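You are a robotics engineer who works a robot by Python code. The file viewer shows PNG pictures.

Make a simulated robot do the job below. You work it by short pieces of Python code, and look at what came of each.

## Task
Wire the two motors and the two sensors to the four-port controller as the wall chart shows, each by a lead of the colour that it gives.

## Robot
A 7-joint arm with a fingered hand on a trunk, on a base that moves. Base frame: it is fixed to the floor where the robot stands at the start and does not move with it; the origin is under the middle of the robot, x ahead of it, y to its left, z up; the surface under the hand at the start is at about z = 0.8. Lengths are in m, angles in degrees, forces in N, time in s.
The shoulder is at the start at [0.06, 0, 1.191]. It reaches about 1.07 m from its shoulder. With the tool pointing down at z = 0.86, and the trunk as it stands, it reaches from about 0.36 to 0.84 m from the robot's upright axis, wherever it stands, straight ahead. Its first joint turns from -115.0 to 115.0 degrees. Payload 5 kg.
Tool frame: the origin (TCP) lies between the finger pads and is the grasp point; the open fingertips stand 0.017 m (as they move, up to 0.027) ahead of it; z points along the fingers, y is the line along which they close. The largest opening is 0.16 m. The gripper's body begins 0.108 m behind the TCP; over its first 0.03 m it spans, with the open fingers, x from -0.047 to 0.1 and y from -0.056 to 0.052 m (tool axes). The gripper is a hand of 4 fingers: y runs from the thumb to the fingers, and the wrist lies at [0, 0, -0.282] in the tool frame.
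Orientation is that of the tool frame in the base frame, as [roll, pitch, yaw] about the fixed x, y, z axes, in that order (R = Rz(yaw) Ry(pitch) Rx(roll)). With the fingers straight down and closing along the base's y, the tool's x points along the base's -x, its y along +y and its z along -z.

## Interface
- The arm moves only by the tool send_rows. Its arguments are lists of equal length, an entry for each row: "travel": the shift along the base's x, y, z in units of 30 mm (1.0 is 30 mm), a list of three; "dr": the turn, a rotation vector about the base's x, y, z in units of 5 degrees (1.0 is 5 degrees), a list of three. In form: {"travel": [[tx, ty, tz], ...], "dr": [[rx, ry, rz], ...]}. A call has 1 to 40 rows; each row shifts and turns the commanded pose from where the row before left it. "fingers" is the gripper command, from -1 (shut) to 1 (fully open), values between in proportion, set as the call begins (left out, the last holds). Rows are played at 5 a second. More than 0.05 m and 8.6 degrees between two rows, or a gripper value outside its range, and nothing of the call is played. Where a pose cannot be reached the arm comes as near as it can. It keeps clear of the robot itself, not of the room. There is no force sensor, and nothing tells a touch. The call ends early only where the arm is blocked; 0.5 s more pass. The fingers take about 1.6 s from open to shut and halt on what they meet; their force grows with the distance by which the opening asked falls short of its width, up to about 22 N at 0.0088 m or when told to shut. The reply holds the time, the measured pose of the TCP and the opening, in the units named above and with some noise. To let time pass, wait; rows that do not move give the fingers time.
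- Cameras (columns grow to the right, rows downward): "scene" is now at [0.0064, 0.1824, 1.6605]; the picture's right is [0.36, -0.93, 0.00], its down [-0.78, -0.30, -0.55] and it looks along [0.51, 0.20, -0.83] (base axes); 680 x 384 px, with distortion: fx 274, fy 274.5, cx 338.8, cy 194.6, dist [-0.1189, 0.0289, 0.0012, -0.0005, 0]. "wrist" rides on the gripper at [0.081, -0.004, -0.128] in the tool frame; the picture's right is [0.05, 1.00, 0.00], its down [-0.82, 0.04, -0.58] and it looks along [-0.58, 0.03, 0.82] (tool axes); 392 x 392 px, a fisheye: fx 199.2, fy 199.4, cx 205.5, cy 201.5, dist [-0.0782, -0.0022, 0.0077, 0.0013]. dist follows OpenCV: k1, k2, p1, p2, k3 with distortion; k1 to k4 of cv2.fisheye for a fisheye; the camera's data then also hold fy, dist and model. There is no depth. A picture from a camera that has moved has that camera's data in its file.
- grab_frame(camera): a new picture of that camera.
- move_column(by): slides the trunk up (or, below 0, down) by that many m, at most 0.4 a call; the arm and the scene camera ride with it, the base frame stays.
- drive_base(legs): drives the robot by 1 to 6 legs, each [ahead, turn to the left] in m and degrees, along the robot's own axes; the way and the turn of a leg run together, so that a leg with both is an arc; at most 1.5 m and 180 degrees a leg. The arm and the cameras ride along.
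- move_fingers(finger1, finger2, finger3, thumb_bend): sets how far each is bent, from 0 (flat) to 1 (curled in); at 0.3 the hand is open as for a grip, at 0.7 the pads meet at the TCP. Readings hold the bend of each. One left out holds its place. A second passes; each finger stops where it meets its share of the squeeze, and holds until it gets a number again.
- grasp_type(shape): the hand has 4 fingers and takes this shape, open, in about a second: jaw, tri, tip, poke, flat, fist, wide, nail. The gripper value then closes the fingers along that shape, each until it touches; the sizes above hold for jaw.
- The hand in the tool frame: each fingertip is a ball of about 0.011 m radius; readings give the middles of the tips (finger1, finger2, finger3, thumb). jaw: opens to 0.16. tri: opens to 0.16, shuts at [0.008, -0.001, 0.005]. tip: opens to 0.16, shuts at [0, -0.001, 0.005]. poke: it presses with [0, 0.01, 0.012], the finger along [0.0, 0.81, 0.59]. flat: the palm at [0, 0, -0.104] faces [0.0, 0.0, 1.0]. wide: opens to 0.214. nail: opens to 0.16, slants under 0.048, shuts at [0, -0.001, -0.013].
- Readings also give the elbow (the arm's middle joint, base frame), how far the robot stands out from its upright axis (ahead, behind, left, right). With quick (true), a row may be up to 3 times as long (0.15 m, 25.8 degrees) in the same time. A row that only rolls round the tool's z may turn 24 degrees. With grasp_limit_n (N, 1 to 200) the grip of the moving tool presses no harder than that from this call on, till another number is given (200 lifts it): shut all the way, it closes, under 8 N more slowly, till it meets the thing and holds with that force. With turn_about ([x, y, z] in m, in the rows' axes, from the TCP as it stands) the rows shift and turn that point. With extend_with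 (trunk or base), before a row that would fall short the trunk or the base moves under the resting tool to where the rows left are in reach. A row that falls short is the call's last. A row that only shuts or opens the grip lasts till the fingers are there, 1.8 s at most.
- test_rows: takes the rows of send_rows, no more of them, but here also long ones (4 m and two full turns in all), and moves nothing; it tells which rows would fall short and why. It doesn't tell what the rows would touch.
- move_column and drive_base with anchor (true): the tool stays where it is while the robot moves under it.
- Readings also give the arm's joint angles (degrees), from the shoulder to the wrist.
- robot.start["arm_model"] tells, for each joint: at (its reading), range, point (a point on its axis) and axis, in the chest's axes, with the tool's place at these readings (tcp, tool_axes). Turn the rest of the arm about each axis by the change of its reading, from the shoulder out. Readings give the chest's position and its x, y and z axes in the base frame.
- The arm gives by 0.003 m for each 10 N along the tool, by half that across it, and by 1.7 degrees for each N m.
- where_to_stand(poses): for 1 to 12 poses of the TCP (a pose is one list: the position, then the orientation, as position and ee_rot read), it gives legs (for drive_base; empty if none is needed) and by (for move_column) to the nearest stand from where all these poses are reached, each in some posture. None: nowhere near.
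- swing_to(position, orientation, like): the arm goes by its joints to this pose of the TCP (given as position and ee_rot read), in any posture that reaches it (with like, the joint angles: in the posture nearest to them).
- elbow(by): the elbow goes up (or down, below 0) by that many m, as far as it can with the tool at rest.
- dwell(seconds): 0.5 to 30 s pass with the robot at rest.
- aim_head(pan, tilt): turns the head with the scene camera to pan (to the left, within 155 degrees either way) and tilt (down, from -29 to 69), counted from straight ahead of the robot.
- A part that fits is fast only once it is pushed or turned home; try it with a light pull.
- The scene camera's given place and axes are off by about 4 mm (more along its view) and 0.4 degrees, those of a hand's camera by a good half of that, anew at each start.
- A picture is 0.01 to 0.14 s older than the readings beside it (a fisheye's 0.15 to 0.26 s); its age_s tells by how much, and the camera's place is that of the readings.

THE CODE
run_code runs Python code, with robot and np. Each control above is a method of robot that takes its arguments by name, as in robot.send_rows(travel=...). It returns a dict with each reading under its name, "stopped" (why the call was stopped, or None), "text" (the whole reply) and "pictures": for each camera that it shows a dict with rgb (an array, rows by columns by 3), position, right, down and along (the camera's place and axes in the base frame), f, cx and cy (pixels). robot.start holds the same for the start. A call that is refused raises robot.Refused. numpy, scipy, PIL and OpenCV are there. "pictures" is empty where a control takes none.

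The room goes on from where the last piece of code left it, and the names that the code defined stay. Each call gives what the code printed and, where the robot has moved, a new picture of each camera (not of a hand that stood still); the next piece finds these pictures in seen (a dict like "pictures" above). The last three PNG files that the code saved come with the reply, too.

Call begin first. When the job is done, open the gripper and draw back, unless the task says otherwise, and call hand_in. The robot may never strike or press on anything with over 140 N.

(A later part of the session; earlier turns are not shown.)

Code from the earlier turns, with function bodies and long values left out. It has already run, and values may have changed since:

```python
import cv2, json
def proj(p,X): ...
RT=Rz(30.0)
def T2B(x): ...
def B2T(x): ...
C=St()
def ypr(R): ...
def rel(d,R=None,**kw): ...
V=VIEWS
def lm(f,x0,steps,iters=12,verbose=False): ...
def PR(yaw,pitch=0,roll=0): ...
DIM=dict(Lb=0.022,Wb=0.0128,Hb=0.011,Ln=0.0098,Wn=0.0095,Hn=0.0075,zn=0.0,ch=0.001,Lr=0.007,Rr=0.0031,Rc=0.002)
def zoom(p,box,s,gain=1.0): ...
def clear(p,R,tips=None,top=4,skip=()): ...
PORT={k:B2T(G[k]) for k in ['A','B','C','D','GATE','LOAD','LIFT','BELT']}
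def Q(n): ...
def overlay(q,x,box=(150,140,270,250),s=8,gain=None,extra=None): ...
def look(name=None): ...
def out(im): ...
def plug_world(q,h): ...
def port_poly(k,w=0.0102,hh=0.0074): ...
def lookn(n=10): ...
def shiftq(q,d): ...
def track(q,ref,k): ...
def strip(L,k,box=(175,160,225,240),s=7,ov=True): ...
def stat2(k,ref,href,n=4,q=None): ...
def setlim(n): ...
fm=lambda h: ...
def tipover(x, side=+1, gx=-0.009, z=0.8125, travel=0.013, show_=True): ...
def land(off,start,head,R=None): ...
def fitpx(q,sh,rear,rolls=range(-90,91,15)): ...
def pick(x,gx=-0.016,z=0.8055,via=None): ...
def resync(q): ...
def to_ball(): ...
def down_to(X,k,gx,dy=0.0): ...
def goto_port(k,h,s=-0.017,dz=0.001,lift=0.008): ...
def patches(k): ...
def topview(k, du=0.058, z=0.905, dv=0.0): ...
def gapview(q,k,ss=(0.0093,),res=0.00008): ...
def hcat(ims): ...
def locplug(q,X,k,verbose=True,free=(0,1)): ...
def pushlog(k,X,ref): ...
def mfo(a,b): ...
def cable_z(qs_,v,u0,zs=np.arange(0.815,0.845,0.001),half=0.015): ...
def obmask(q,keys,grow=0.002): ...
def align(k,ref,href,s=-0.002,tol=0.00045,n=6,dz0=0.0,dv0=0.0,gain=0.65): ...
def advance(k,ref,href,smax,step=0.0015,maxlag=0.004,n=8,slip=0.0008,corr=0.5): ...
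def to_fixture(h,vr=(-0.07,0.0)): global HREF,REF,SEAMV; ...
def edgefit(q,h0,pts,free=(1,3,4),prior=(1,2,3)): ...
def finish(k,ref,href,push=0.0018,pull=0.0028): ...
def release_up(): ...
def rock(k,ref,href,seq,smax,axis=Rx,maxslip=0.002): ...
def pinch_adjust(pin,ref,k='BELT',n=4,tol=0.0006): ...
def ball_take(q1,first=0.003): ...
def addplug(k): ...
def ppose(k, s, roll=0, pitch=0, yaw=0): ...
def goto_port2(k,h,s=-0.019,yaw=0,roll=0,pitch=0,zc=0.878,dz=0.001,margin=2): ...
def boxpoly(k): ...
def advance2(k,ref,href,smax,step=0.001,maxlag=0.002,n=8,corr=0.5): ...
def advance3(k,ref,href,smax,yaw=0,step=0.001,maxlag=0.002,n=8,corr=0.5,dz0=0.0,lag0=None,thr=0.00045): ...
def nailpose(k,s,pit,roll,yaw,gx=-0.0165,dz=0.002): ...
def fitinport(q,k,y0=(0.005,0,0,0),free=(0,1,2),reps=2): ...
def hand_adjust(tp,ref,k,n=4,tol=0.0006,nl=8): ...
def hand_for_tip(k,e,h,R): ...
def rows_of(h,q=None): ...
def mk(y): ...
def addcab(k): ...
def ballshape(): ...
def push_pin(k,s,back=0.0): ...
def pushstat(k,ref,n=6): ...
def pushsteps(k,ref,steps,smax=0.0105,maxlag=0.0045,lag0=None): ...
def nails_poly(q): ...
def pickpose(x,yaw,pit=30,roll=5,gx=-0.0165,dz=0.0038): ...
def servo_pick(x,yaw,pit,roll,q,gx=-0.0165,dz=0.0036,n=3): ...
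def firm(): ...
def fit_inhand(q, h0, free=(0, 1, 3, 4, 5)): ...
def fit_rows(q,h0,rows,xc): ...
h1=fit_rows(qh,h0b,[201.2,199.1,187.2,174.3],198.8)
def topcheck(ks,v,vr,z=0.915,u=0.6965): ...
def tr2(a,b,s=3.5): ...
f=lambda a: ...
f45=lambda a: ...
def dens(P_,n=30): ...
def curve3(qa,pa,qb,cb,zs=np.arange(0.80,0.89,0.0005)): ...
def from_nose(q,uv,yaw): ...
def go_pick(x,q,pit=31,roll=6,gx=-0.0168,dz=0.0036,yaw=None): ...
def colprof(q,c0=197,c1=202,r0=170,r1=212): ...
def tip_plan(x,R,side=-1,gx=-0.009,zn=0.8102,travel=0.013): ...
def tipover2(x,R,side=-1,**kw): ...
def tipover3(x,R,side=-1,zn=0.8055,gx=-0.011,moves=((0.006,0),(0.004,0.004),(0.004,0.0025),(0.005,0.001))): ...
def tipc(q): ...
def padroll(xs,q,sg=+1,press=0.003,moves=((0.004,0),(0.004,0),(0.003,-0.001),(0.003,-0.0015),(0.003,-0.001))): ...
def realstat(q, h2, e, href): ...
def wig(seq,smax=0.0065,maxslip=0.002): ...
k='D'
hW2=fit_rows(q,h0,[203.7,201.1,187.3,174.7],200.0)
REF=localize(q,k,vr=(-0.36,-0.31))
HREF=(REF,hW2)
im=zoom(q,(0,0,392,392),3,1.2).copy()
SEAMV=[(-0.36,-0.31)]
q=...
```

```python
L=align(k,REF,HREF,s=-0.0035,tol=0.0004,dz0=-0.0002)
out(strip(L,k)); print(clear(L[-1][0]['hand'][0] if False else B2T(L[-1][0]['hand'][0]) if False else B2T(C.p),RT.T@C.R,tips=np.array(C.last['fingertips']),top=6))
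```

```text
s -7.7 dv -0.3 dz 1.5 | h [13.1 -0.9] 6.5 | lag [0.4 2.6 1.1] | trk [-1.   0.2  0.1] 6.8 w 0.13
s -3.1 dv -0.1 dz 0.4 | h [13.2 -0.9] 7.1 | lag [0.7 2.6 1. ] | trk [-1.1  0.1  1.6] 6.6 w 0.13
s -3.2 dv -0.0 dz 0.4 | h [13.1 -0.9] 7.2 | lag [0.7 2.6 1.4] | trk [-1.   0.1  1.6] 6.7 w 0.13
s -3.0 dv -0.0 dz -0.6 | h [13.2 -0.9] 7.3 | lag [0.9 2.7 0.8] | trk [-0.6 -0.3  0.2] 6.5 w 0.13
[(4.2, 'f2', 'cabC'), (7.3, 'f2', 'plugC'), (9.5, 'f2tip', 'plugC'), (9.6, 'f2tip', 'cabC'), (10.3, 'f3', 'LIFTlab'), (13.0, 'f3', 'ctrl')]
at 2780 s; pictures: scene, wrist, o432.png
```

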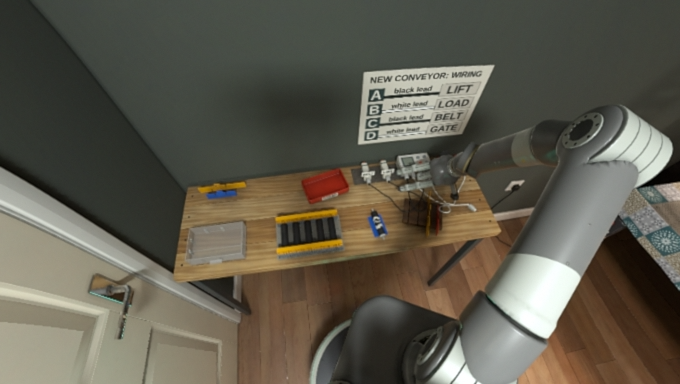

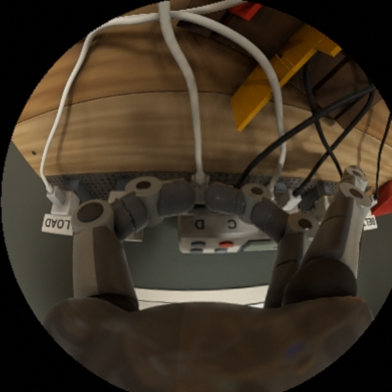

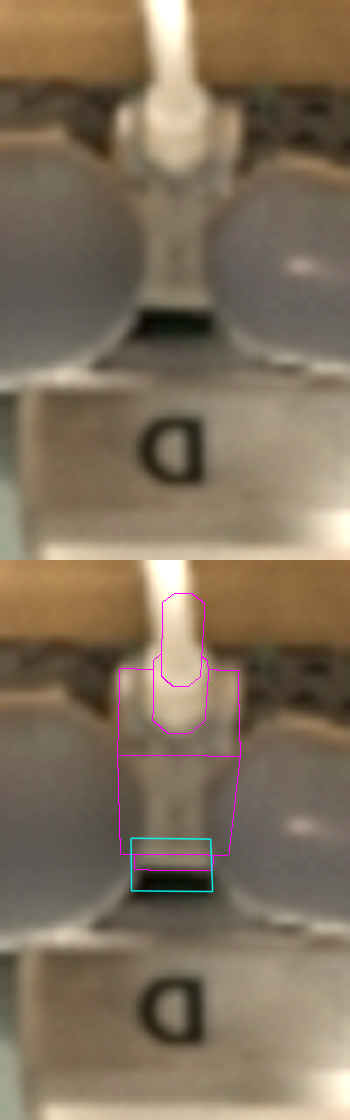

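```python
for i in range(3): q,h2,e=stat2(k,REF,HREF,n=6)
qq=lookn(8)
for z0 in (-0.002,0,0.002):
    q2,d,tr,ns=track(shiftq(qq,np.array([0,0,z0])),REF,k); print(np.round(d*1e3+[0,0,z0*1e3],2),tr,ns)
im=zoom(qq,(0,0,392,392),3,1.2)
for X in patches(k):
    uv=proj(qq,T2B(X))*3+1
    for a in uv[::7]: cv2.circle(im,tuple(int(x) for x in a),1,(0,255,0),-1)
out(im)
```

```text
s -3.0 dv 0.0 dz -0.6 | h [13.2 -0.9] 7.2 | lag [0.9 2.7 0.8] | trk [-0.6 -0.3  0.2] 6.6 w 0.13
s -3.0 dv -0.0 dz -0.6 | h [13.2 -0.9] 7.3 | lag [0.9 2.7 0.8] | trk [-0.6 -0.3  0.2] 6.6 w 0.13
s -3.0 dv -0.1 dz -0.6 | h [13.1 -0.9] 7.2 | lag [0.9 2.6 0.8] | trk [-0.6 -0.3  0.2] 6.5 w 0.13
[-0.56 -0.33  0.23] 6.557744440793553 2
[-0.56 -0.32  0.23] 6.5467292814692275 2
[-0.57 -0.32  0.23] 6.5526378476821865 2
at 2782 s; pictures: scene, wrist, o433.png
```

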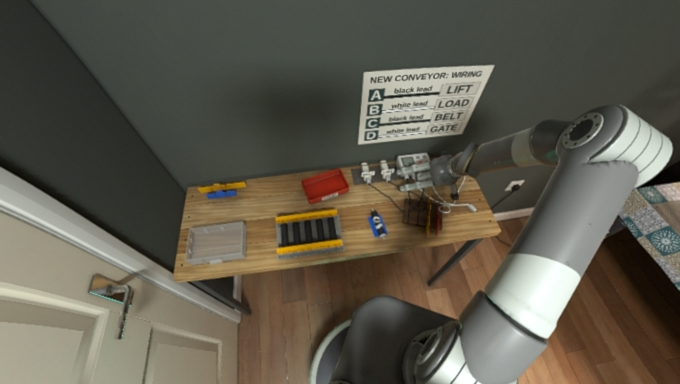

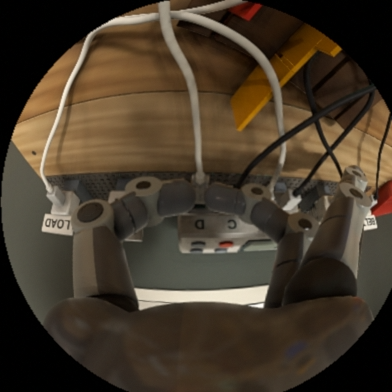

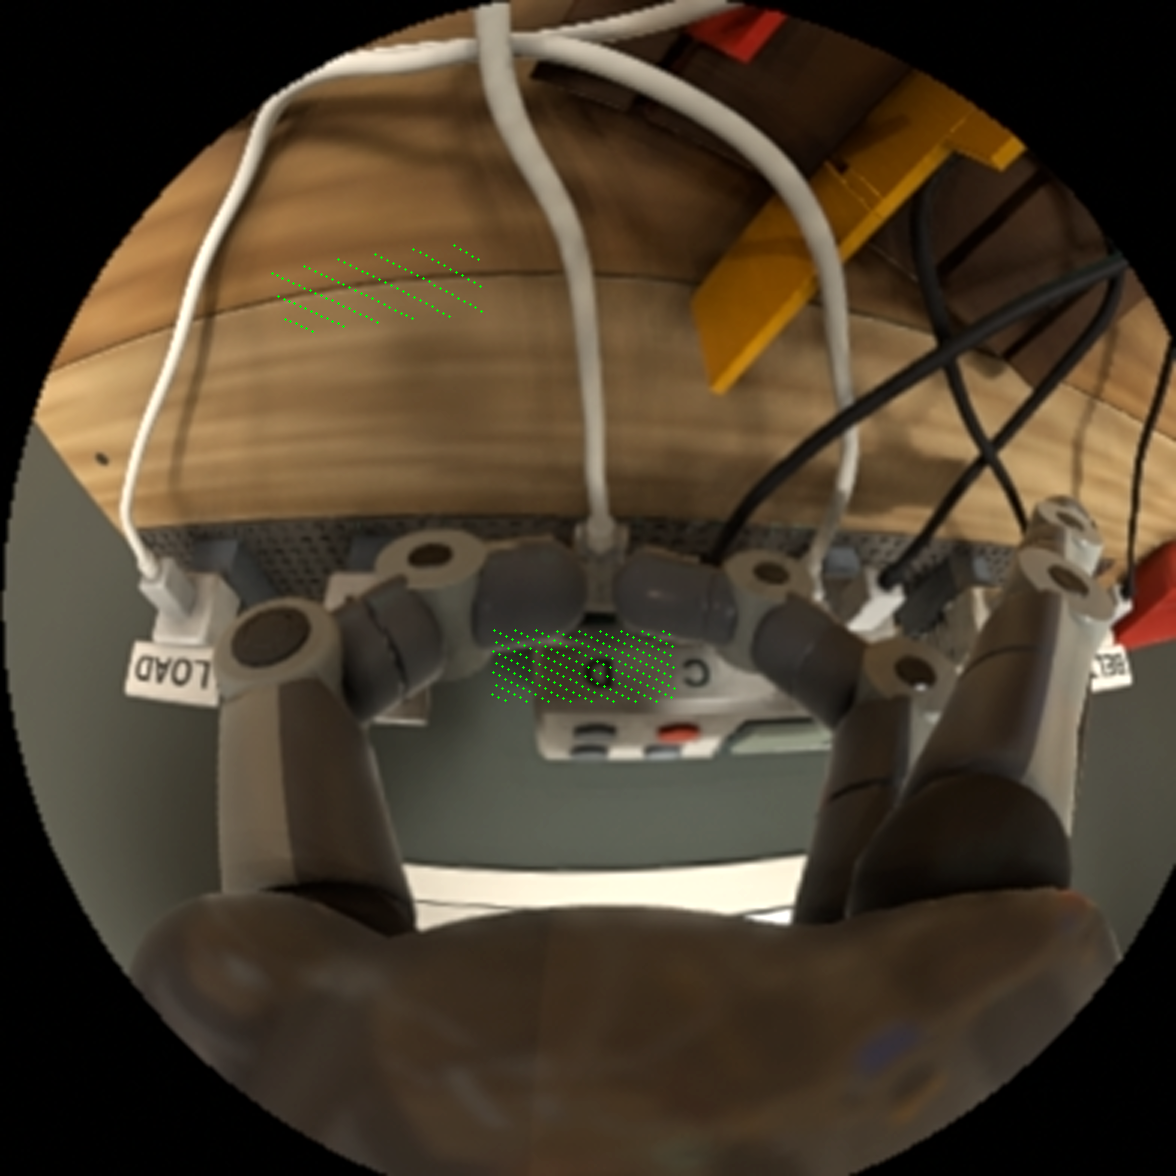

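```python
rel([0,0,0.0003],step=0.002,verbose=False)
L=advance3(k,REF,HREF,0.0045,yaw=0,n=10,maxlag=0.0025,dz0=-0.0002)
out(strip(L[-6:],k,s=6))
```

```text
s -3.0 dv -0.0 dz -0.6 | h [13.2 -0.9] 7.3 | lag [0.9 2.7 0.5] | trk [-0.5 -0.3  0.2] 6.5 w 0.13
s -2.7 dv -0.1 dz 0.4 | h [13.2 -0.8] 6.9 | lag [0.1 2.4 1.5] | trk [-0.6 -0.3  0.9] 6.9 w 0.13
s -2.7 dv -0.3 dz 0.2 | h [13.2 -0.8] 6.9 | lag [-0.9  2.2  1.6] | trk [-0.6 -0.4  1. ] 6.7 w 0.1298
s -2.0 dv -1.1 dz 0.1 | h [13.  -0.9] 7.8 | lag [-0.9  1.5  1.6] | trk [-0.4 -0.2  0.9] 7.1 w 0.1298
s -1.9 dv -0.9 dz 0.0 | h [13.2 -0.8] 7.5 | lag [-2.1  1.1  1.4] | trk [-0.5 -0.2  1.3] 7.0 w 0.1298
lag
at 2787 s; pictures: scene, wrist, o434.png
```

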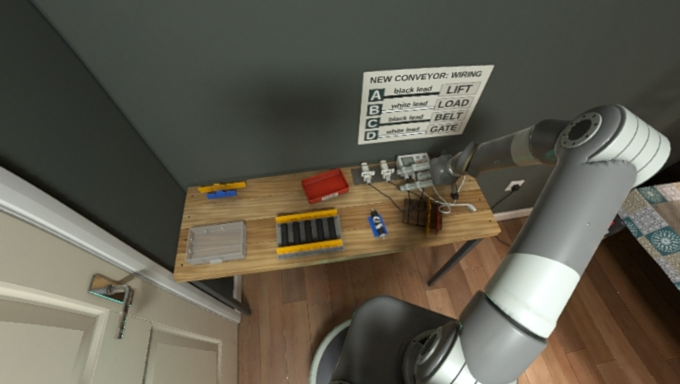

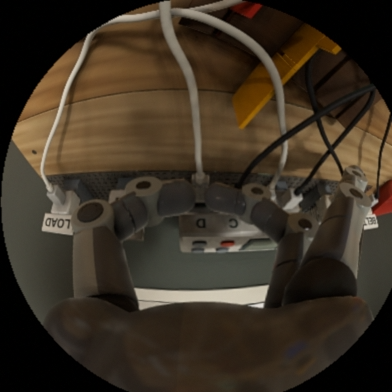

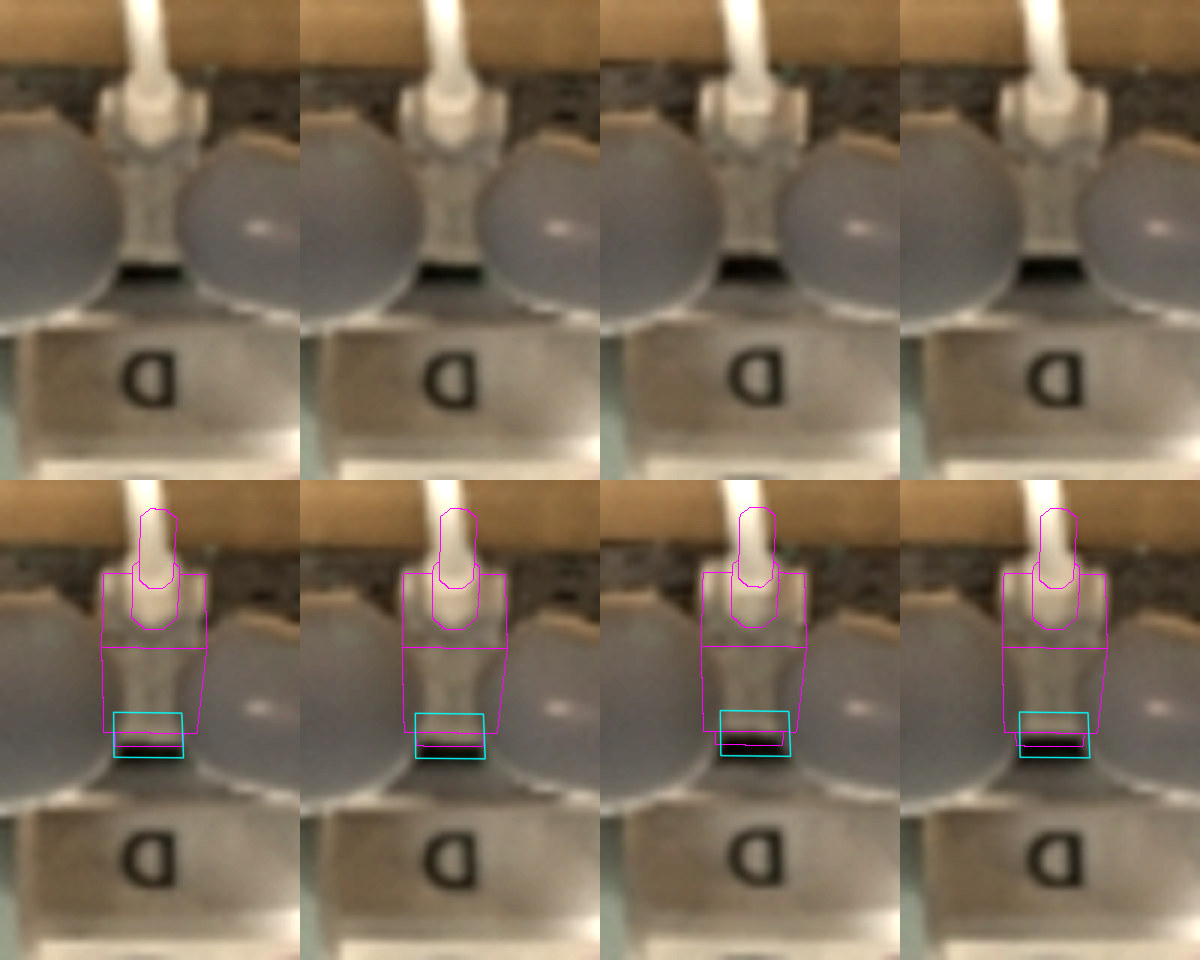

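```python
ims=[zoom(x[0],(183,170,219,215),12,1.6) for x in L]
out(hcat(ims))
for x in L:
    g=x[0]['rgb'].astype(float).mean(2)
    print(np.round(g[196:212,198:203].mean(1)).astype(int), np.round(x[0]['hand'][0]*1000,1), np.round(ypr(x[0]['hand'][1]),1) if len(x[0]['hand'])>1 else '')
print(C.last['fingertips'])
```

```text
[46 47 47 47 49 53 53 42 17  5 10 20 27 32 34 33] [ 650.1 -279.6  838.1] [ 2.8 28.   3.3]
[46 46 45 45 47 50 50 41 18  5 10 19 27 32 33 32] [ 650.1 -279.8  837.9] [ 2.8 27.9  3.3]
[45 45 46 48 52 45 29  9  4  5 13 25 36 40 41 39] [ 651.  -280.5  837.9] [ 2.7 28.   3.3]
[44 44 43 45 51 50 34 10  4  5 11 19 26 32 33 33] [ 650.9 -280.3  837.7] [ 2.7 28.   3.3]
[[0.0305, 0.1257, -0.0161], [-0.0001, 0.0121, -0.011], [-0.0308, 0.1256, -0.016], [0.0001, -0.0162, -0.0127]]
at 2787 s; pictures: o435.png
```

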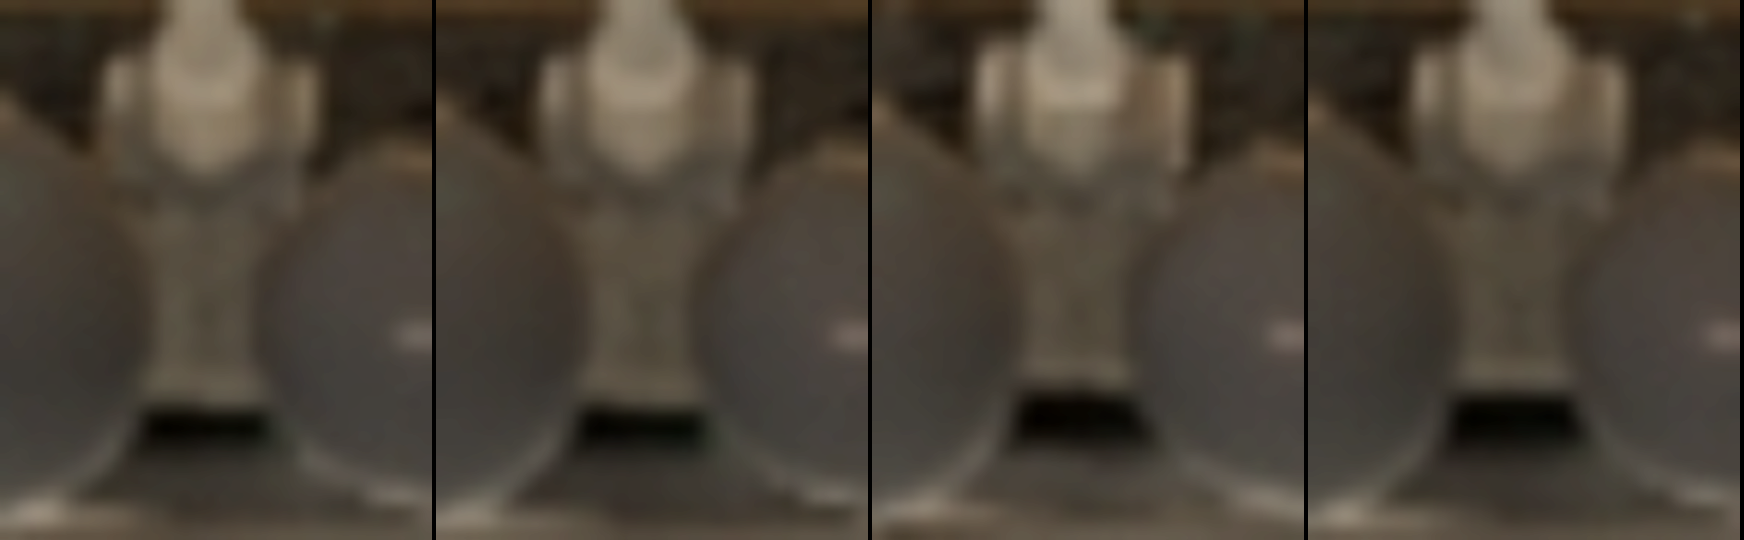

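```python
def band(q):
    g=q['rgb'].astype(float).mean(2); pr=g[196:214,198:203].mean(1)
    xs=np.arange(196,214); f=np.interp(np.arange(196,213,0.05),xs,pr); X=np.arange(196,213,0.05)
    i=np.argmin(f); a=(pr[:5].mean()+f[i])/2
    r0=X[np.nonzero(f[:i]>a)[0][-1]]; b=(pr[-4:].mean()+f[i])/2; r1=X[i+np.nonzero(f[i:]>b)[0][0]]
    return round(r0,2),round(r1,2),np.round(pr).astype(int)
for x in L: print(band(x[0]))
L2=[]
for i in range(3):
    rel([-0.0015,0,0],step=0.002,verbose=False); L2.append(stat2(k,REF,HREF)); print(band(L2[-1][0]))
out(strip(L2,k,s=7))
```

```text
(np.float64(203.65), np.float64(207.05), array([46, 47, 47, 47, 49, 53, 53, 42, 17,  5, 10, 20, 27, 32, 34, 33, 34, 39]))
(np.float64(203.65), np.float64(207.0), array([46, 46, 45, 45, 47, 50, 50, 41, 18,  5, 10, 19, 27, 32, 33, 32, 32, 37]))
(np.float64(202.15), np.float64(206.8), array([45, 45, 46, 48, 52, 45, 29,  9,  4,  5, 13, 25, 36, 40, 41, 39, 39, 46]))
(np.float64(202.4), np.float64(207.05), array([44, 44, 43, 45, 51, 50, 34, 10,  4,  5, 11, 19, 26, 32, 33, 33, 34, 39]))
s -1.9 dv -0.7 dz -0.0 | h [13.1 -0.8] 7.5 | lag [-0.4  1.3  1.4] | trk [-0.2 -0.2  0.9] 7.1 w 0.1298
(np.float64(202.2), np.float64(207.05), array([45, 45, 45, 47, 52, 46, 30,  9,  4,  6, 13, 23, 31, 36, 39, 39, 42, 47]))
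s -2.0 dv -1.0 dz -0.1 | h [13.2 -0.8] 7.7 | lag [0.9 1.  1.3] | trk [-0.7 -0.8  1. ] 6.8 w 0.1298
(np.float64(202.3), np.float64(206.85), array([44, 44, 44, 47, 52, 49, 33, 11,  5,  7, 13, 22, 30, 33, 34, 33, 33, 40]))
s -3.0 dv -0.8 dz -0.9 | h [13.2 -0.8] 7.5 | lag [1.4 1.2 0.5] | trk [-0.7  0.4  1.3] 6.6 w 0.1298
(np.float64(202.35), np.float64(207.65), array([47, 47, 49, 51, 58, 54, 36, 11,  4,  8,  9, 13, 24, 32, 36, 37, 37, 36]))
at 2789 s; pictures: scene, wrist, o436.png
```

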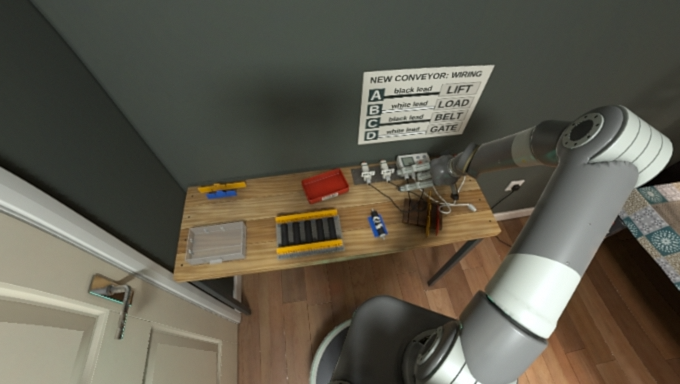

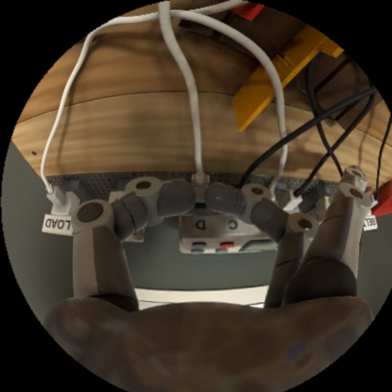

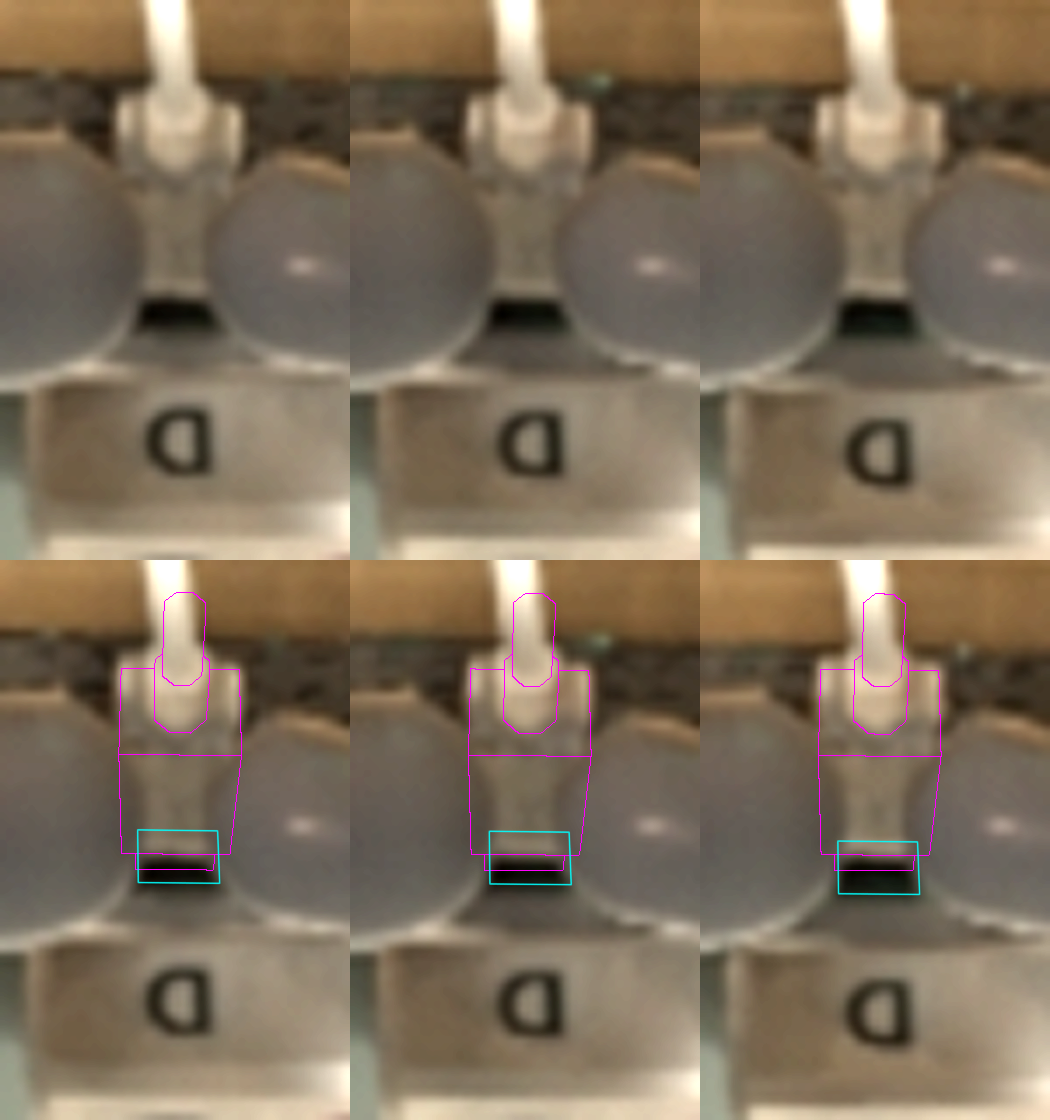

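```python
print(len(V)); print(DIM)
names=list(V); 
sel=[]
for n in names:
    try: qq=Q(n)
    except Exception as e: continue
    if 'hand' not in qq: continue
    p=qq['hand'][0]
    if p[0]>0.643 and p[2]<0.845 and abs(p[1]-PORT['B'][1])<0.008: sel.append(n)
print(len(sel),sel[:60])
```

```text
1133
{'Lb': 0.022, 'Wb': 0.0126, 'Hb': 0.0108, 'Ln': 0.0093, 'Wn': 0.0095, 'Hn': 0.0066, 'zn': 0.0, 'ch': 0.0012, 'Lr': 0.0076, 'Rr': 0.0028, 'Rc': 0.002}
120 ['v496', 'v497', 'v498', 'v499', 'v500', 'v501', 'v502', 'v503', 'v504', 'v505', 'v506', 'v507', 'v508', 'v509', 'v510', 'v511', 'v512', 'v513', 'v514', 'v515', 'v516', 'v517', 'v518', 'v519', 'v520', 'v521', 'v524', 'v525', 'v526', 'v527', 'v528', 'v529', 'v530', 'v531', 'v532', 'v533', 'v534', 'v535', 'v587', 'v588', 'v589', 'v590', 'v591', 'v592', 'v593', 'v594', 'v595', 'v596', 'v597', 'v598', 'v599', 'v600', 'v601', 'v602', 'v603', 'v604', 'v653', 'v654', 'v655', 'v656']
at 2789 s; pictures: none, as the robot has not moved
```

```python
runs={}
for kk in 'BCD':
    s_=[]
    for n in names:
        try: qq=Q(n)
        except: continue
        p=qq['hand'][0]
        if p[0]>0.640 and p[2]<0.845 and abs(p[1]-PORT[kk][1])<0.008: s_.append((n,np.round(p*1000,1).tolist()))
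    runs[kk]=s_
print([ (n,p[0],p[2]) for n,p in runs['B']])
```

```text
[('v495', 640.1, 840.9), ('v496', 646.8, 840.5), ('v497', 647.5, 840.0), ('v498', 647.5, 840.0), ('v499', 646.2, 839.9), ('v500', 646.2, 839.9), ('v501', 646.7, 840.1), ('v502', 647.5, 839.8), ('v503', 648.8, 840.1), ('v504', 650.0, 840.0), ('v505', 650.2, 840.1), ('v506', 647.3, 840.1), ('v507', 647.3, 840.1), ('v508', 648.0, 839.5), ('v509', 648.1, 839.5), ('v510', 645.7, 840.0), ('v511', 646.8, 838.9), ('v512', 646.4, 839.6), ('v513', 646.5, 839.7), ('v514', 645.9, 838.0), ('v515', 645.9, 838.1), ('v516', 647.8, 839.4), ('v517', 647.8, 839.4), ('v518', 648.2, 838.0), ('v519', 648.6, 838.1), ('v520', 648.8, 837.7), ('v521', 644.0, 837.9), ('v524', 643.4, 839.8), ('v525', 645.8, 840.1), ('v526', 645.7, 839.9), ('v527', 645.8, 839.9), ('v528', 645.8, 839.9), ('v529', 647.7, 839.7), ('v530', 647.6, 840.0), ('v531', 648.1, 840.5), ('v532', 648.4, 840.6), ('v533', 648.6, 839.8), ('v534', 648.7, 839.8), ('v535', 645.2, 840.4), ('v586', 640.3, 839.3), ('v587', 645.4, 839.5), ('v588', 645.3, 839.5), ('v589', 644.7, 838.3), ('v590', 645.6, 840.5), ('v591', 645.6, 839.3), ('v592', 645.4, 840.5), ('v593', 645.4, 840.5), ('v594', 646.6, 840.2), ('v595', 647.8, 840.0), ('v596', 648.7, 840.8), ('v597', 650.1, 839.0), ('v598', 650.1, 839.0), ('v599', 651.3, 839.3), ('v600', 651.3, 839.4), ('v601', 652.2, 840.4), ('v602', 652.4, 839.2), ('v603', 652.2, 839.9), ('v604', 652.5, 840.0), ('v605', 642.0, 841.5), ('v653', 647.4, 838.4), ('v654', 650.9, 838.4), ('v655', 650.8, 838.4), ('v656', 652.4, 838.4), ('v657', 653.1, 838.2), ('v658', 653.1, 838.2), ('v659', 655.3, 839.1), ('v660', 656.4, 838.2), ('v661', 651.5, 838.0), ('v662', 648.9, 837.9), ('v663', 643.9, 836.6), ('v669', 650.0, 837.2), ('v670', 649.9, 837.2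), ('v671', 654.0, 838.6), ('v672', 653.3, 839.7), ('v673', 652.8, 838.7), ('v674', 652.8, 838.7), ('v675', 654.6, 837.8), ('v676', 656.3, 839.4), ('v677', 656.6, 839.5), ('v678', 656.0, 839.0), ('v679', 656.1, 838.8), ('v680', 656.1, 838.8), ('v681', 656.1, 839.2), ('v682', 655.9, 839.2), ('v683', 656.0, 839.7), ('v684', 656.0, 839.7), ('v685', 656.5, 839.7), ('v686', 656.5, 839.7), ('v687', 656.5, 839.3), ('v688', 655.5, 839.1), ('v689', 657.2, 839.8), ('v690', 657.4, 840.3), ('v691', 657.7, 839.8), ('v692', 657.6, 838.6), ('v693', 658.0, 839.4), ('v694', 658.3, 839.1), ('v695', 657.5, 839.3), ('v696', 658.9, 838.9), ('v697', 659.5, 839.5), ('v698', 658.7, 838.8), ('v699', 658.9, 838.9), ('v700', 659.9, 839.9), ('v701', 659.8, 840.0), ('v702', 658.9, 838.9), ('v711', 640.8, 841.3), ('v712', 641.7, 842.3), ('v713', 641.7, 842.4), ('v714', 642.9, 841.7), ('v715', 643.8, 842.9), ('v716', 643.4, 842.9), ('v717', 645.8, 841.6), ('v718', 641.3, 842.6), ('v726', 641.6, 840.9), ('v727', 643.0, 842.9), ('v728', 643.8, 841.8), ('v729', 644.4, 841.5), ('v730', 644.5, 841.5), ('v731', 644.5, 841.5), ('v732', 644.8, 840.7), ('v733', 646.2, 841.9), ('v734', 646.3, 841.9), ('v735', 646.8, 841.1), ('v736', 647.3, 840.5), ('v737', 647.7, 840.7), ('v738', 649.0, 841.4), ('v739', 648.6, 841.0), ('v740', 648.0, 841.0), ('v741', 647.6, 841.0), ('v742', 646.4, 842.1)]
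at 2789 s; pictures: none, as the robot has not moved
```

```python
def rowim(ns,box=(180,172,222,222),s=6):
    ims=[]
    for n in ns:
        qq=Q(n); im=zoom(qq,box,s,min(3,200/np.percentile(qq['rgb'][box[1]:box[3],box[0]:box[2]],98))); cv2.putText(im,'%s %.1f %.1f'%(n,qq['hand'][0][0]*1e3,qq['hand'][0][2]*1e3),(2,14),0,0.5,(0,255,0),1); ims.append(im)
    return np.hstack(ims)
out(np.vstack([rowim(['v496','v501','v502','v503','v504','v505','v506']),rowim(['v593','v594','v595','v596','v597','v599','v601']),rowim(['v726','v729','v732','v733','v735','v737','v738'])]))
print([(n,p[0],p[2]) for n,p in runs['C']]); print([(n,p[0],p[2]) for n,p in runs['D']])
```

```text
[('v539', 645.6, 839.5), ('v540', 645.6, 839.5), ('v541', 645.3, 837.5), ('v542', 647.2, 839.3), ('v543', 647.7, 838.0), ('v544', 649.2, 840.0), ('v545', 649.6, 839.7), ('v546', 650.1, 840.0), ('v547', 650.6, 839.5), ('v548', 652.0, 838.5), ('v549', 652.2, 838.6), ('v550', 652.4, 839.0), ('v551', 652.5, 839.0), ('v552', 653.0, 837.5), ('v553', 653.7, 838.8), ('v554', 653.4, 838.8), ('v555', 654.7, 838.9), ('v558', 644.8, 845.0), ('v559', 644.8, 845.0), ('v560', 646.8, 841.2), ('v561', 646.4, 840.3), ('v562', 647.9, 841.0), ('v563', 646.7, 840.2), ('v564', 646.7, 840.2), ('v565', 646.7, 840.2), ('v566', 648.1, 840.5), ('v567', 647.8, 840.6), ('v568', 647.0, 838.8), ('v569', 646.0, 838.5), ('v570', 644.2, 838.4), ('v571', 642.8, 837.5), ('v572', 641.8, 837.3), ('v573', 641.8, 837.3), ('v574', 641.8, 837.3), ('v575', 649.8, 839.7), ('v576', 651.0, 839.6), ('v577', 652.9, 840.4), ('v578', 653.5, 839.9), ('v579', 652.2, 839.7), ('v580', 649.6, 840.7), ('v581', 647.3, 840.1), ('v582', 642.9, 839.6), ('v608', 641.6, 841.5), ('v609', 643.6, 841.4), ('v610', 644.4, 842.2), ('v611', 644.7, 841.3), ('v612', 644.9,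 841.3), ('v613', 645.4, 841.9), ('v614', 645.4, 841.8), ('v615', 645.9, 843.0), ('v616', 647.1, 841.6), ('v617', 648.2, 841.4), ('v618', 649.4, 841.9), ('v619', 650.7, 842.1), ('v620', 650.8, 841.5), ('v621', 652.9, 840.9), ('v622', 652.2, 840.6), ('v623', 652.3, 840.6), ('v624', 654.4, 841.7), ('v625', 654.9, 840.9), ('v629', 654.9, 842.9), ('v630', 653.8, 842.6), ('v631', 660.0, 837.5), ('v632', 658.6, 838.5), ('v633', 658.8, 837.9), ('v634', 658.7, 837.9), ('v635', 657.8, 837.7), ('v636', 658.0, 837.9), ('v637', 658.1, 837.8), ('v638', 659.7, 841.2), ('v639', 659.8, 841.3), ('v640', 658.5, 840.8), ('v641', 658.1, 838.6), ('v642', 657.6, 839.9), ('v643', 658.4, 839.6), ('v644', 658.5, 839.3), ('v645', 658.6, 839.3), ('v646', 656.6, 839.0), ('v647', 656.6, 839.1), ('v648', 656.1, 839.4), ('v649', 654.1, 838.6), ('v650', 650.6, 839.3), ('v651', 645.7, 838.7), ('v856', 640.2, 838.0), ('v857', 640.2, 838.0), ('v858', 646.2, 837.5), ('v859', 651.2, 837.8), ('v860', 649.9, 838.7), ('v861', 649.9, 838.8), ('v862', 649.5, 838.0), ('v863', 649.5, 838.1), ('v864', 652.1, 837.0), ('v865', 652.1, 837.0), ('v866', 652.1, 837.0), ('v867', 652.9, 837.4), ('v868', 653.4, 837.4), ('v869', 653.4, 836.9), ('v870', 653.4, 836.9), ('v871', 653.9, 836.7), ('v872', 650.9, 836.6), ('v873', 648.1, 837.2), ('v874', 647.7, 838.8), ('v875', 651.1, 836.9), ('v876', 651.1, 835.8), ('v877', 651.7, 836.7), ('v878', 651.1, 837.2), ('v879', 650.6, 837.3), ('v880', 651.0, 837.0), ('v881', 651.3, 837.3), ('v882', 651.3, 837.4), ('v883', 651.0, 837.7), ('v884', 651.0, 837.7), ('v885', 651.4, 837.5), ('v886', 651.3, 837.5), ('v887', 651.4, 837.5), ('v888', 651.9, 837.0), ('v889', 653.6, 837.2), ('v890', 653.9, 837.2), ('v891', 654.0, 837.2), ('v892', 654.3, 837.9), ('v893', 654.5, 838.0), ('v894', 654.6,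 838.5), ('v895', 654.6, 837.6), ('v896', 654.7, 837.2), ('v897', 654.5, 836.4), ('v898', 654.7, 836.7), ('v899', 655.1, 836.9), ('v900', 654.8, 835.9), ('v901', 654.8, 836.3), ('v902', 655.3, 836.8), ('v903', 655.2, 836.9), ('v904', 656.0, 837.5), ('v905', 656.0, 837.5), ('v906', 656.6, 837.0), ('v907', 656.4, 837.3), ('v908', 656.1, 837.1), ('v909', 656.1, 837.1), ('v910', 657.3, 836.7), ('v911', 657.4, 836.6), ('v912', 655.7, 836.9), ('v913', 656.1, 837.6), ('v914', 656.1, 836.8), ('v915', 656.3, 837.2), ('v916', 656.3, 837.2), ('v917', 656.9, 837.1), ('v918', 657.2, 837.1), ('v919', 657.2, 837.1), ('v920', 657.5, 836.5), ('v921', 657.3, 836.7), ('v922', 657.7, 836.6), ('v923', 657.7, 836.5), ('v924', 657.7, 836.5), ('v925', 657.6, 837.0), ('v926', 657.3, 836.1), ('v927', 657.3, 836.1), ('v928', 657.4, 836.9), ('v929', 658.2, 836.8), ('v930', 657.0, 837.7), ('v931', 657.2, 838.1), ('v932', 657.2, 838.1), ('v933', 657.3, 837.8), ('v934', 657.3, 837.7), ('v935', 658.9, 837.3), ('v936', 658.9, 837.3), ('v937', 658.9, 837.4), ('v938', 660.1, 837.4), ('v939', 660.1, 837.4), ('v940', 660.1, 837.4), ('v941', 659.6, 837.6), ('v942', 659.2, 837.8), ('v943', 662.4, 837.7), ('v944', 662.4, 837.7), ('v945', 662.5, 837.5), ('v946', 662.6, 837.5), ('v947', 662.7, 837.6), ('v948', 662.7, 837.8), ('v949', 662.5, 837.1), ('v950', 662.6, 836.9), ('v951', 662.6, 837.0), ('v952', 662.4, 838.5), ('v953', 662.5, 838.3), ('v954', 663.0, 838.0)]
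[('v811', 641.6, 834.7), ('v812', 643.2, 827.7), ('v1106', 640.5, 837.4), ('v1107', 647.0, 836.1), ('v1108', 644.6, 837.9), ('v1109', 643.4, 837.4), ('v1110', 647.6, 838.0), ('v1111', 642.8, 839.2), ('v1112', 648.2, 839.6), ('v1113', 646.1, 839.1), ('v1114', 646.1, 839.1), ('v1115', 646.1, 839.1), ('v1116', 646.1, 839.1), ('v1117', 646.1, 839.1), ('v1118', 650.7, 836.5), ('v1119', 650.7, 836.5), ('v1120', 650.4, 836.9), ('v1121', 650.4, 836.9), ('v1122', 650.4, 836.9), ('v1123', 650.4, 836.9), ('v1124', 650.4, 836.9), ('v1125', 650.4, 836.9), ('v1126', 650.7, 837.2), ('v1127', 650.8, 836.9), ('v1128', 651.4, 837.0), ('v1129', 651.3, 836.5), ('v1130', 651.3, 836.8), ('v1131', 651.5, 836.6), ('v1132', 650.6, 835.5)]
at 2789 s; pictures: o437.png
```

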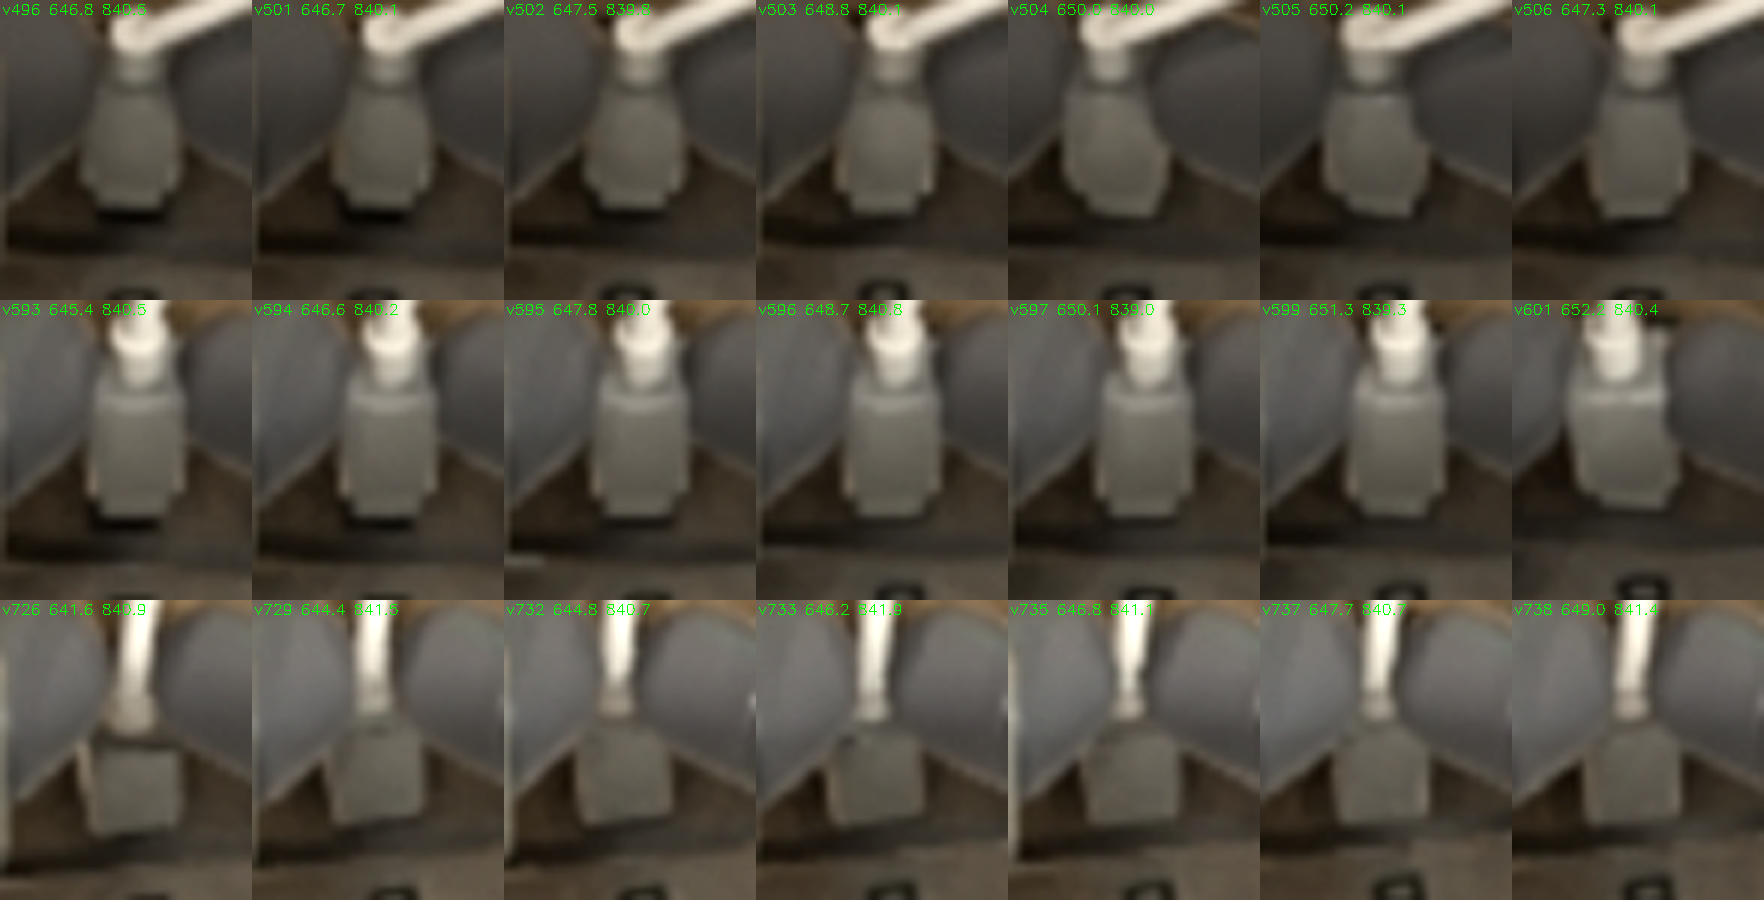

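```python
print(fm(h1),fm(hW2))
qa=L[1][0]; qb=L2[-1][0]
for qq in (qa,qb):
    g=qq['rgb'].astype(float).mean(2)
    print('centre',np.round(g[170:210,199:202].mean(1)).astype(int))
    print('left ',np.round(g[170:192,192:194].mean(1)).astype(int))
    print('right',np.round(g[170:192,206:208].mean(1)).astype(int))
print(rows_of(hW2,qa))
out(hcat([zoom(Q(n),(175,160,225,220),12,1.7) for n in ('v1106','v1127','v1132')]))
```

```text
[ 12.   -1.8 -10.5   0.  -31.3  -2. ] [ 13.   -0.9  -9.    0.  -26.9  -2. ]
centre [80 79 78 76 76 77 84 89 86 77 75 75 73 66 54 44 40 42 46 47 48 48 48 47 45 44 45 45 44 44 46 50 50 42 18  5 11 20 27 31]
left  [34 26 24 26 38 58 66 68 65 57 51 47 45 44 43 39 37 39 39 36 35 34]
right [33 26 23 24 33 46 54 57 56 55 55 53 49 46 46 48 50 48 42 38 36 36]
centre [83 80 78 76 75 76 82 87 85 77 75 76 74 68 57 48 43 44 48 49 49 50 49 49 47 45 45 46 48 50 57 54 37 12  4  8 10 13 24 32]
left  [40 34 23 33 55 70 74 76 72 62 54 50 47 45 46 42 39 41 40 38 36 36]
right [40 37 26 27 42 60 62 63 62 61 61 57 51 48 47 50 52 50 44 40 37 37]
[[199.187  203.5109]
 [199.3755 201.2822]
 [199.9981 187.0922]
 [200.0052 174.9229]
 [199.9996 180.8793]]
at 2789 s; pictures: o438.png
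```

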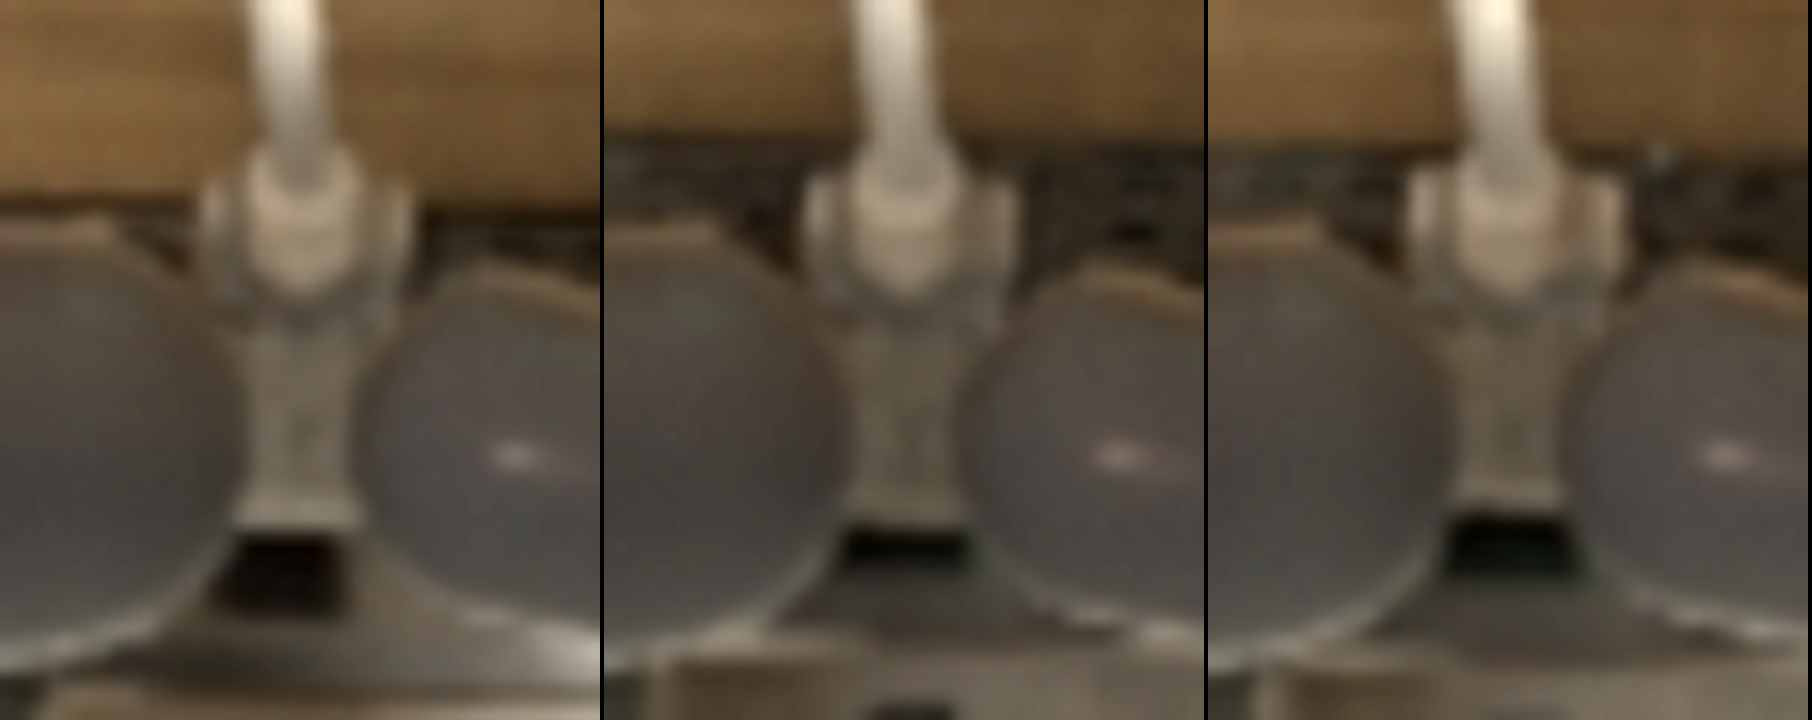

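```python
qc=L[2][0]; qd=L[3][0]
def fitc(q,rows,s0,hh):
    def mk(y):
        h=hh.copy(); h[0]=y[0]; h[2]=y[1]; h[4]=y[2]; return h
    def f(y):
        h=mk(y); r=rows_of(h,q); w=plug_world(q,h); tip=w[:3]+PR(*w[3:6])@[DIM['Ln'],0,0]
        return np.r_[r[[0,2,3],1]-rows,(tip[0]-PORT[k][0]-s0)*3000]*[1,0.3,1,1]
    y,rms,sd=lm(f,np.array([hh[0],hh[2],hh[4]]),[2e-4,2e-4,1],15); h=mk(y); w=plug_world(q,h); tip=w[:3]+PR(*w[3:6])@[DIM['Ln'],0,0]
    print(fm(h),f(y).round(2),'tip',np.round((tip-PORT[k])*1e3,1),'world ypr',w[3:].round(1)); return h
ha=fitc(qa,[203.6,186.5,174.4],-0.0003,hW2)
hb=fitc(qd,[202.3,186.0,173.8],0.0,hW2)
hb=fitc(qc,[202.2,186.0,173.8],0.0,hW2)
```

```text
[ 14.6  -0.9 -11.5   0.  -24.5  -2. ] [-0.02 -0.16  0.07 -0.  ] tip [-0.3 -0.3 -1. ] world ypr [2.6 3.4 1.3]
[ 13.8  -0.9 -12.    0.  -26.4  -2. ] [-0.01 -0.11  0.05 -0.  ] tip [-0.  -0.9 -2.3] world ypr [2.6 1.6 1.3]
[ 13.7  -0.9 -11.9   0.  -26.7  -2. ] [-0.01 -0.1   0.04 -0.  ] tip [-0.  -1.  -2.2] world ypr [2.7 1.3 1.3]
at 2789 s; pictures: none, as the robot has not moved
```

```python
def topedge(q,k): return proj(q,T2B(np.array([PORT[k]+[0,0,0.0037]])))[0]
for x in L+L2:
    print(band(x[0])[:2], topedge(x[0],k).round(2))
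g=REF['rgb'].astype(float).mean(2); print(colprof(REF,195,201,198,218), topedge(REF,k), proj(REF,T2B(port_poly(k))))
out(overlay(REF,None,box=(175,180,225,230),s=14,extra=[port_poly(k)]))
```

```text
(np.float64(203.65), np.float64(207.05)) [199.31 205.76]
(np.float64(203.65), np.float64(207.0)) [199.58 205.93]
(np.float64(202.15), np.float64(206.8)) [200.47 205.5 ]
(np.float64(202.4), np.float64(207.05)) [200.33 205.75]
(np.float64(202.2), np.float64(207.05)) [200.08 205.64]
(np.float64(202.3), np.float64(206.85)) [200.31 205.83]
(np.float64(202.35), np.float64(207.65)) [200.09 207.23]
198:52 199:53 200:57 201:66 202:73 203:69 204:45 205:27 206:15 207:6 208:7 209:8 210:9 211:11 212:15 213:29 214:37 215:35 216:29 217:27 [197.4422 212.3636] [[202.8074 212.3968]
 [202.5772 205.3511]
 [192.0058 205.2537]
 [192.0622 212.3238]]
at 2789 s; pictures: o439.png
```

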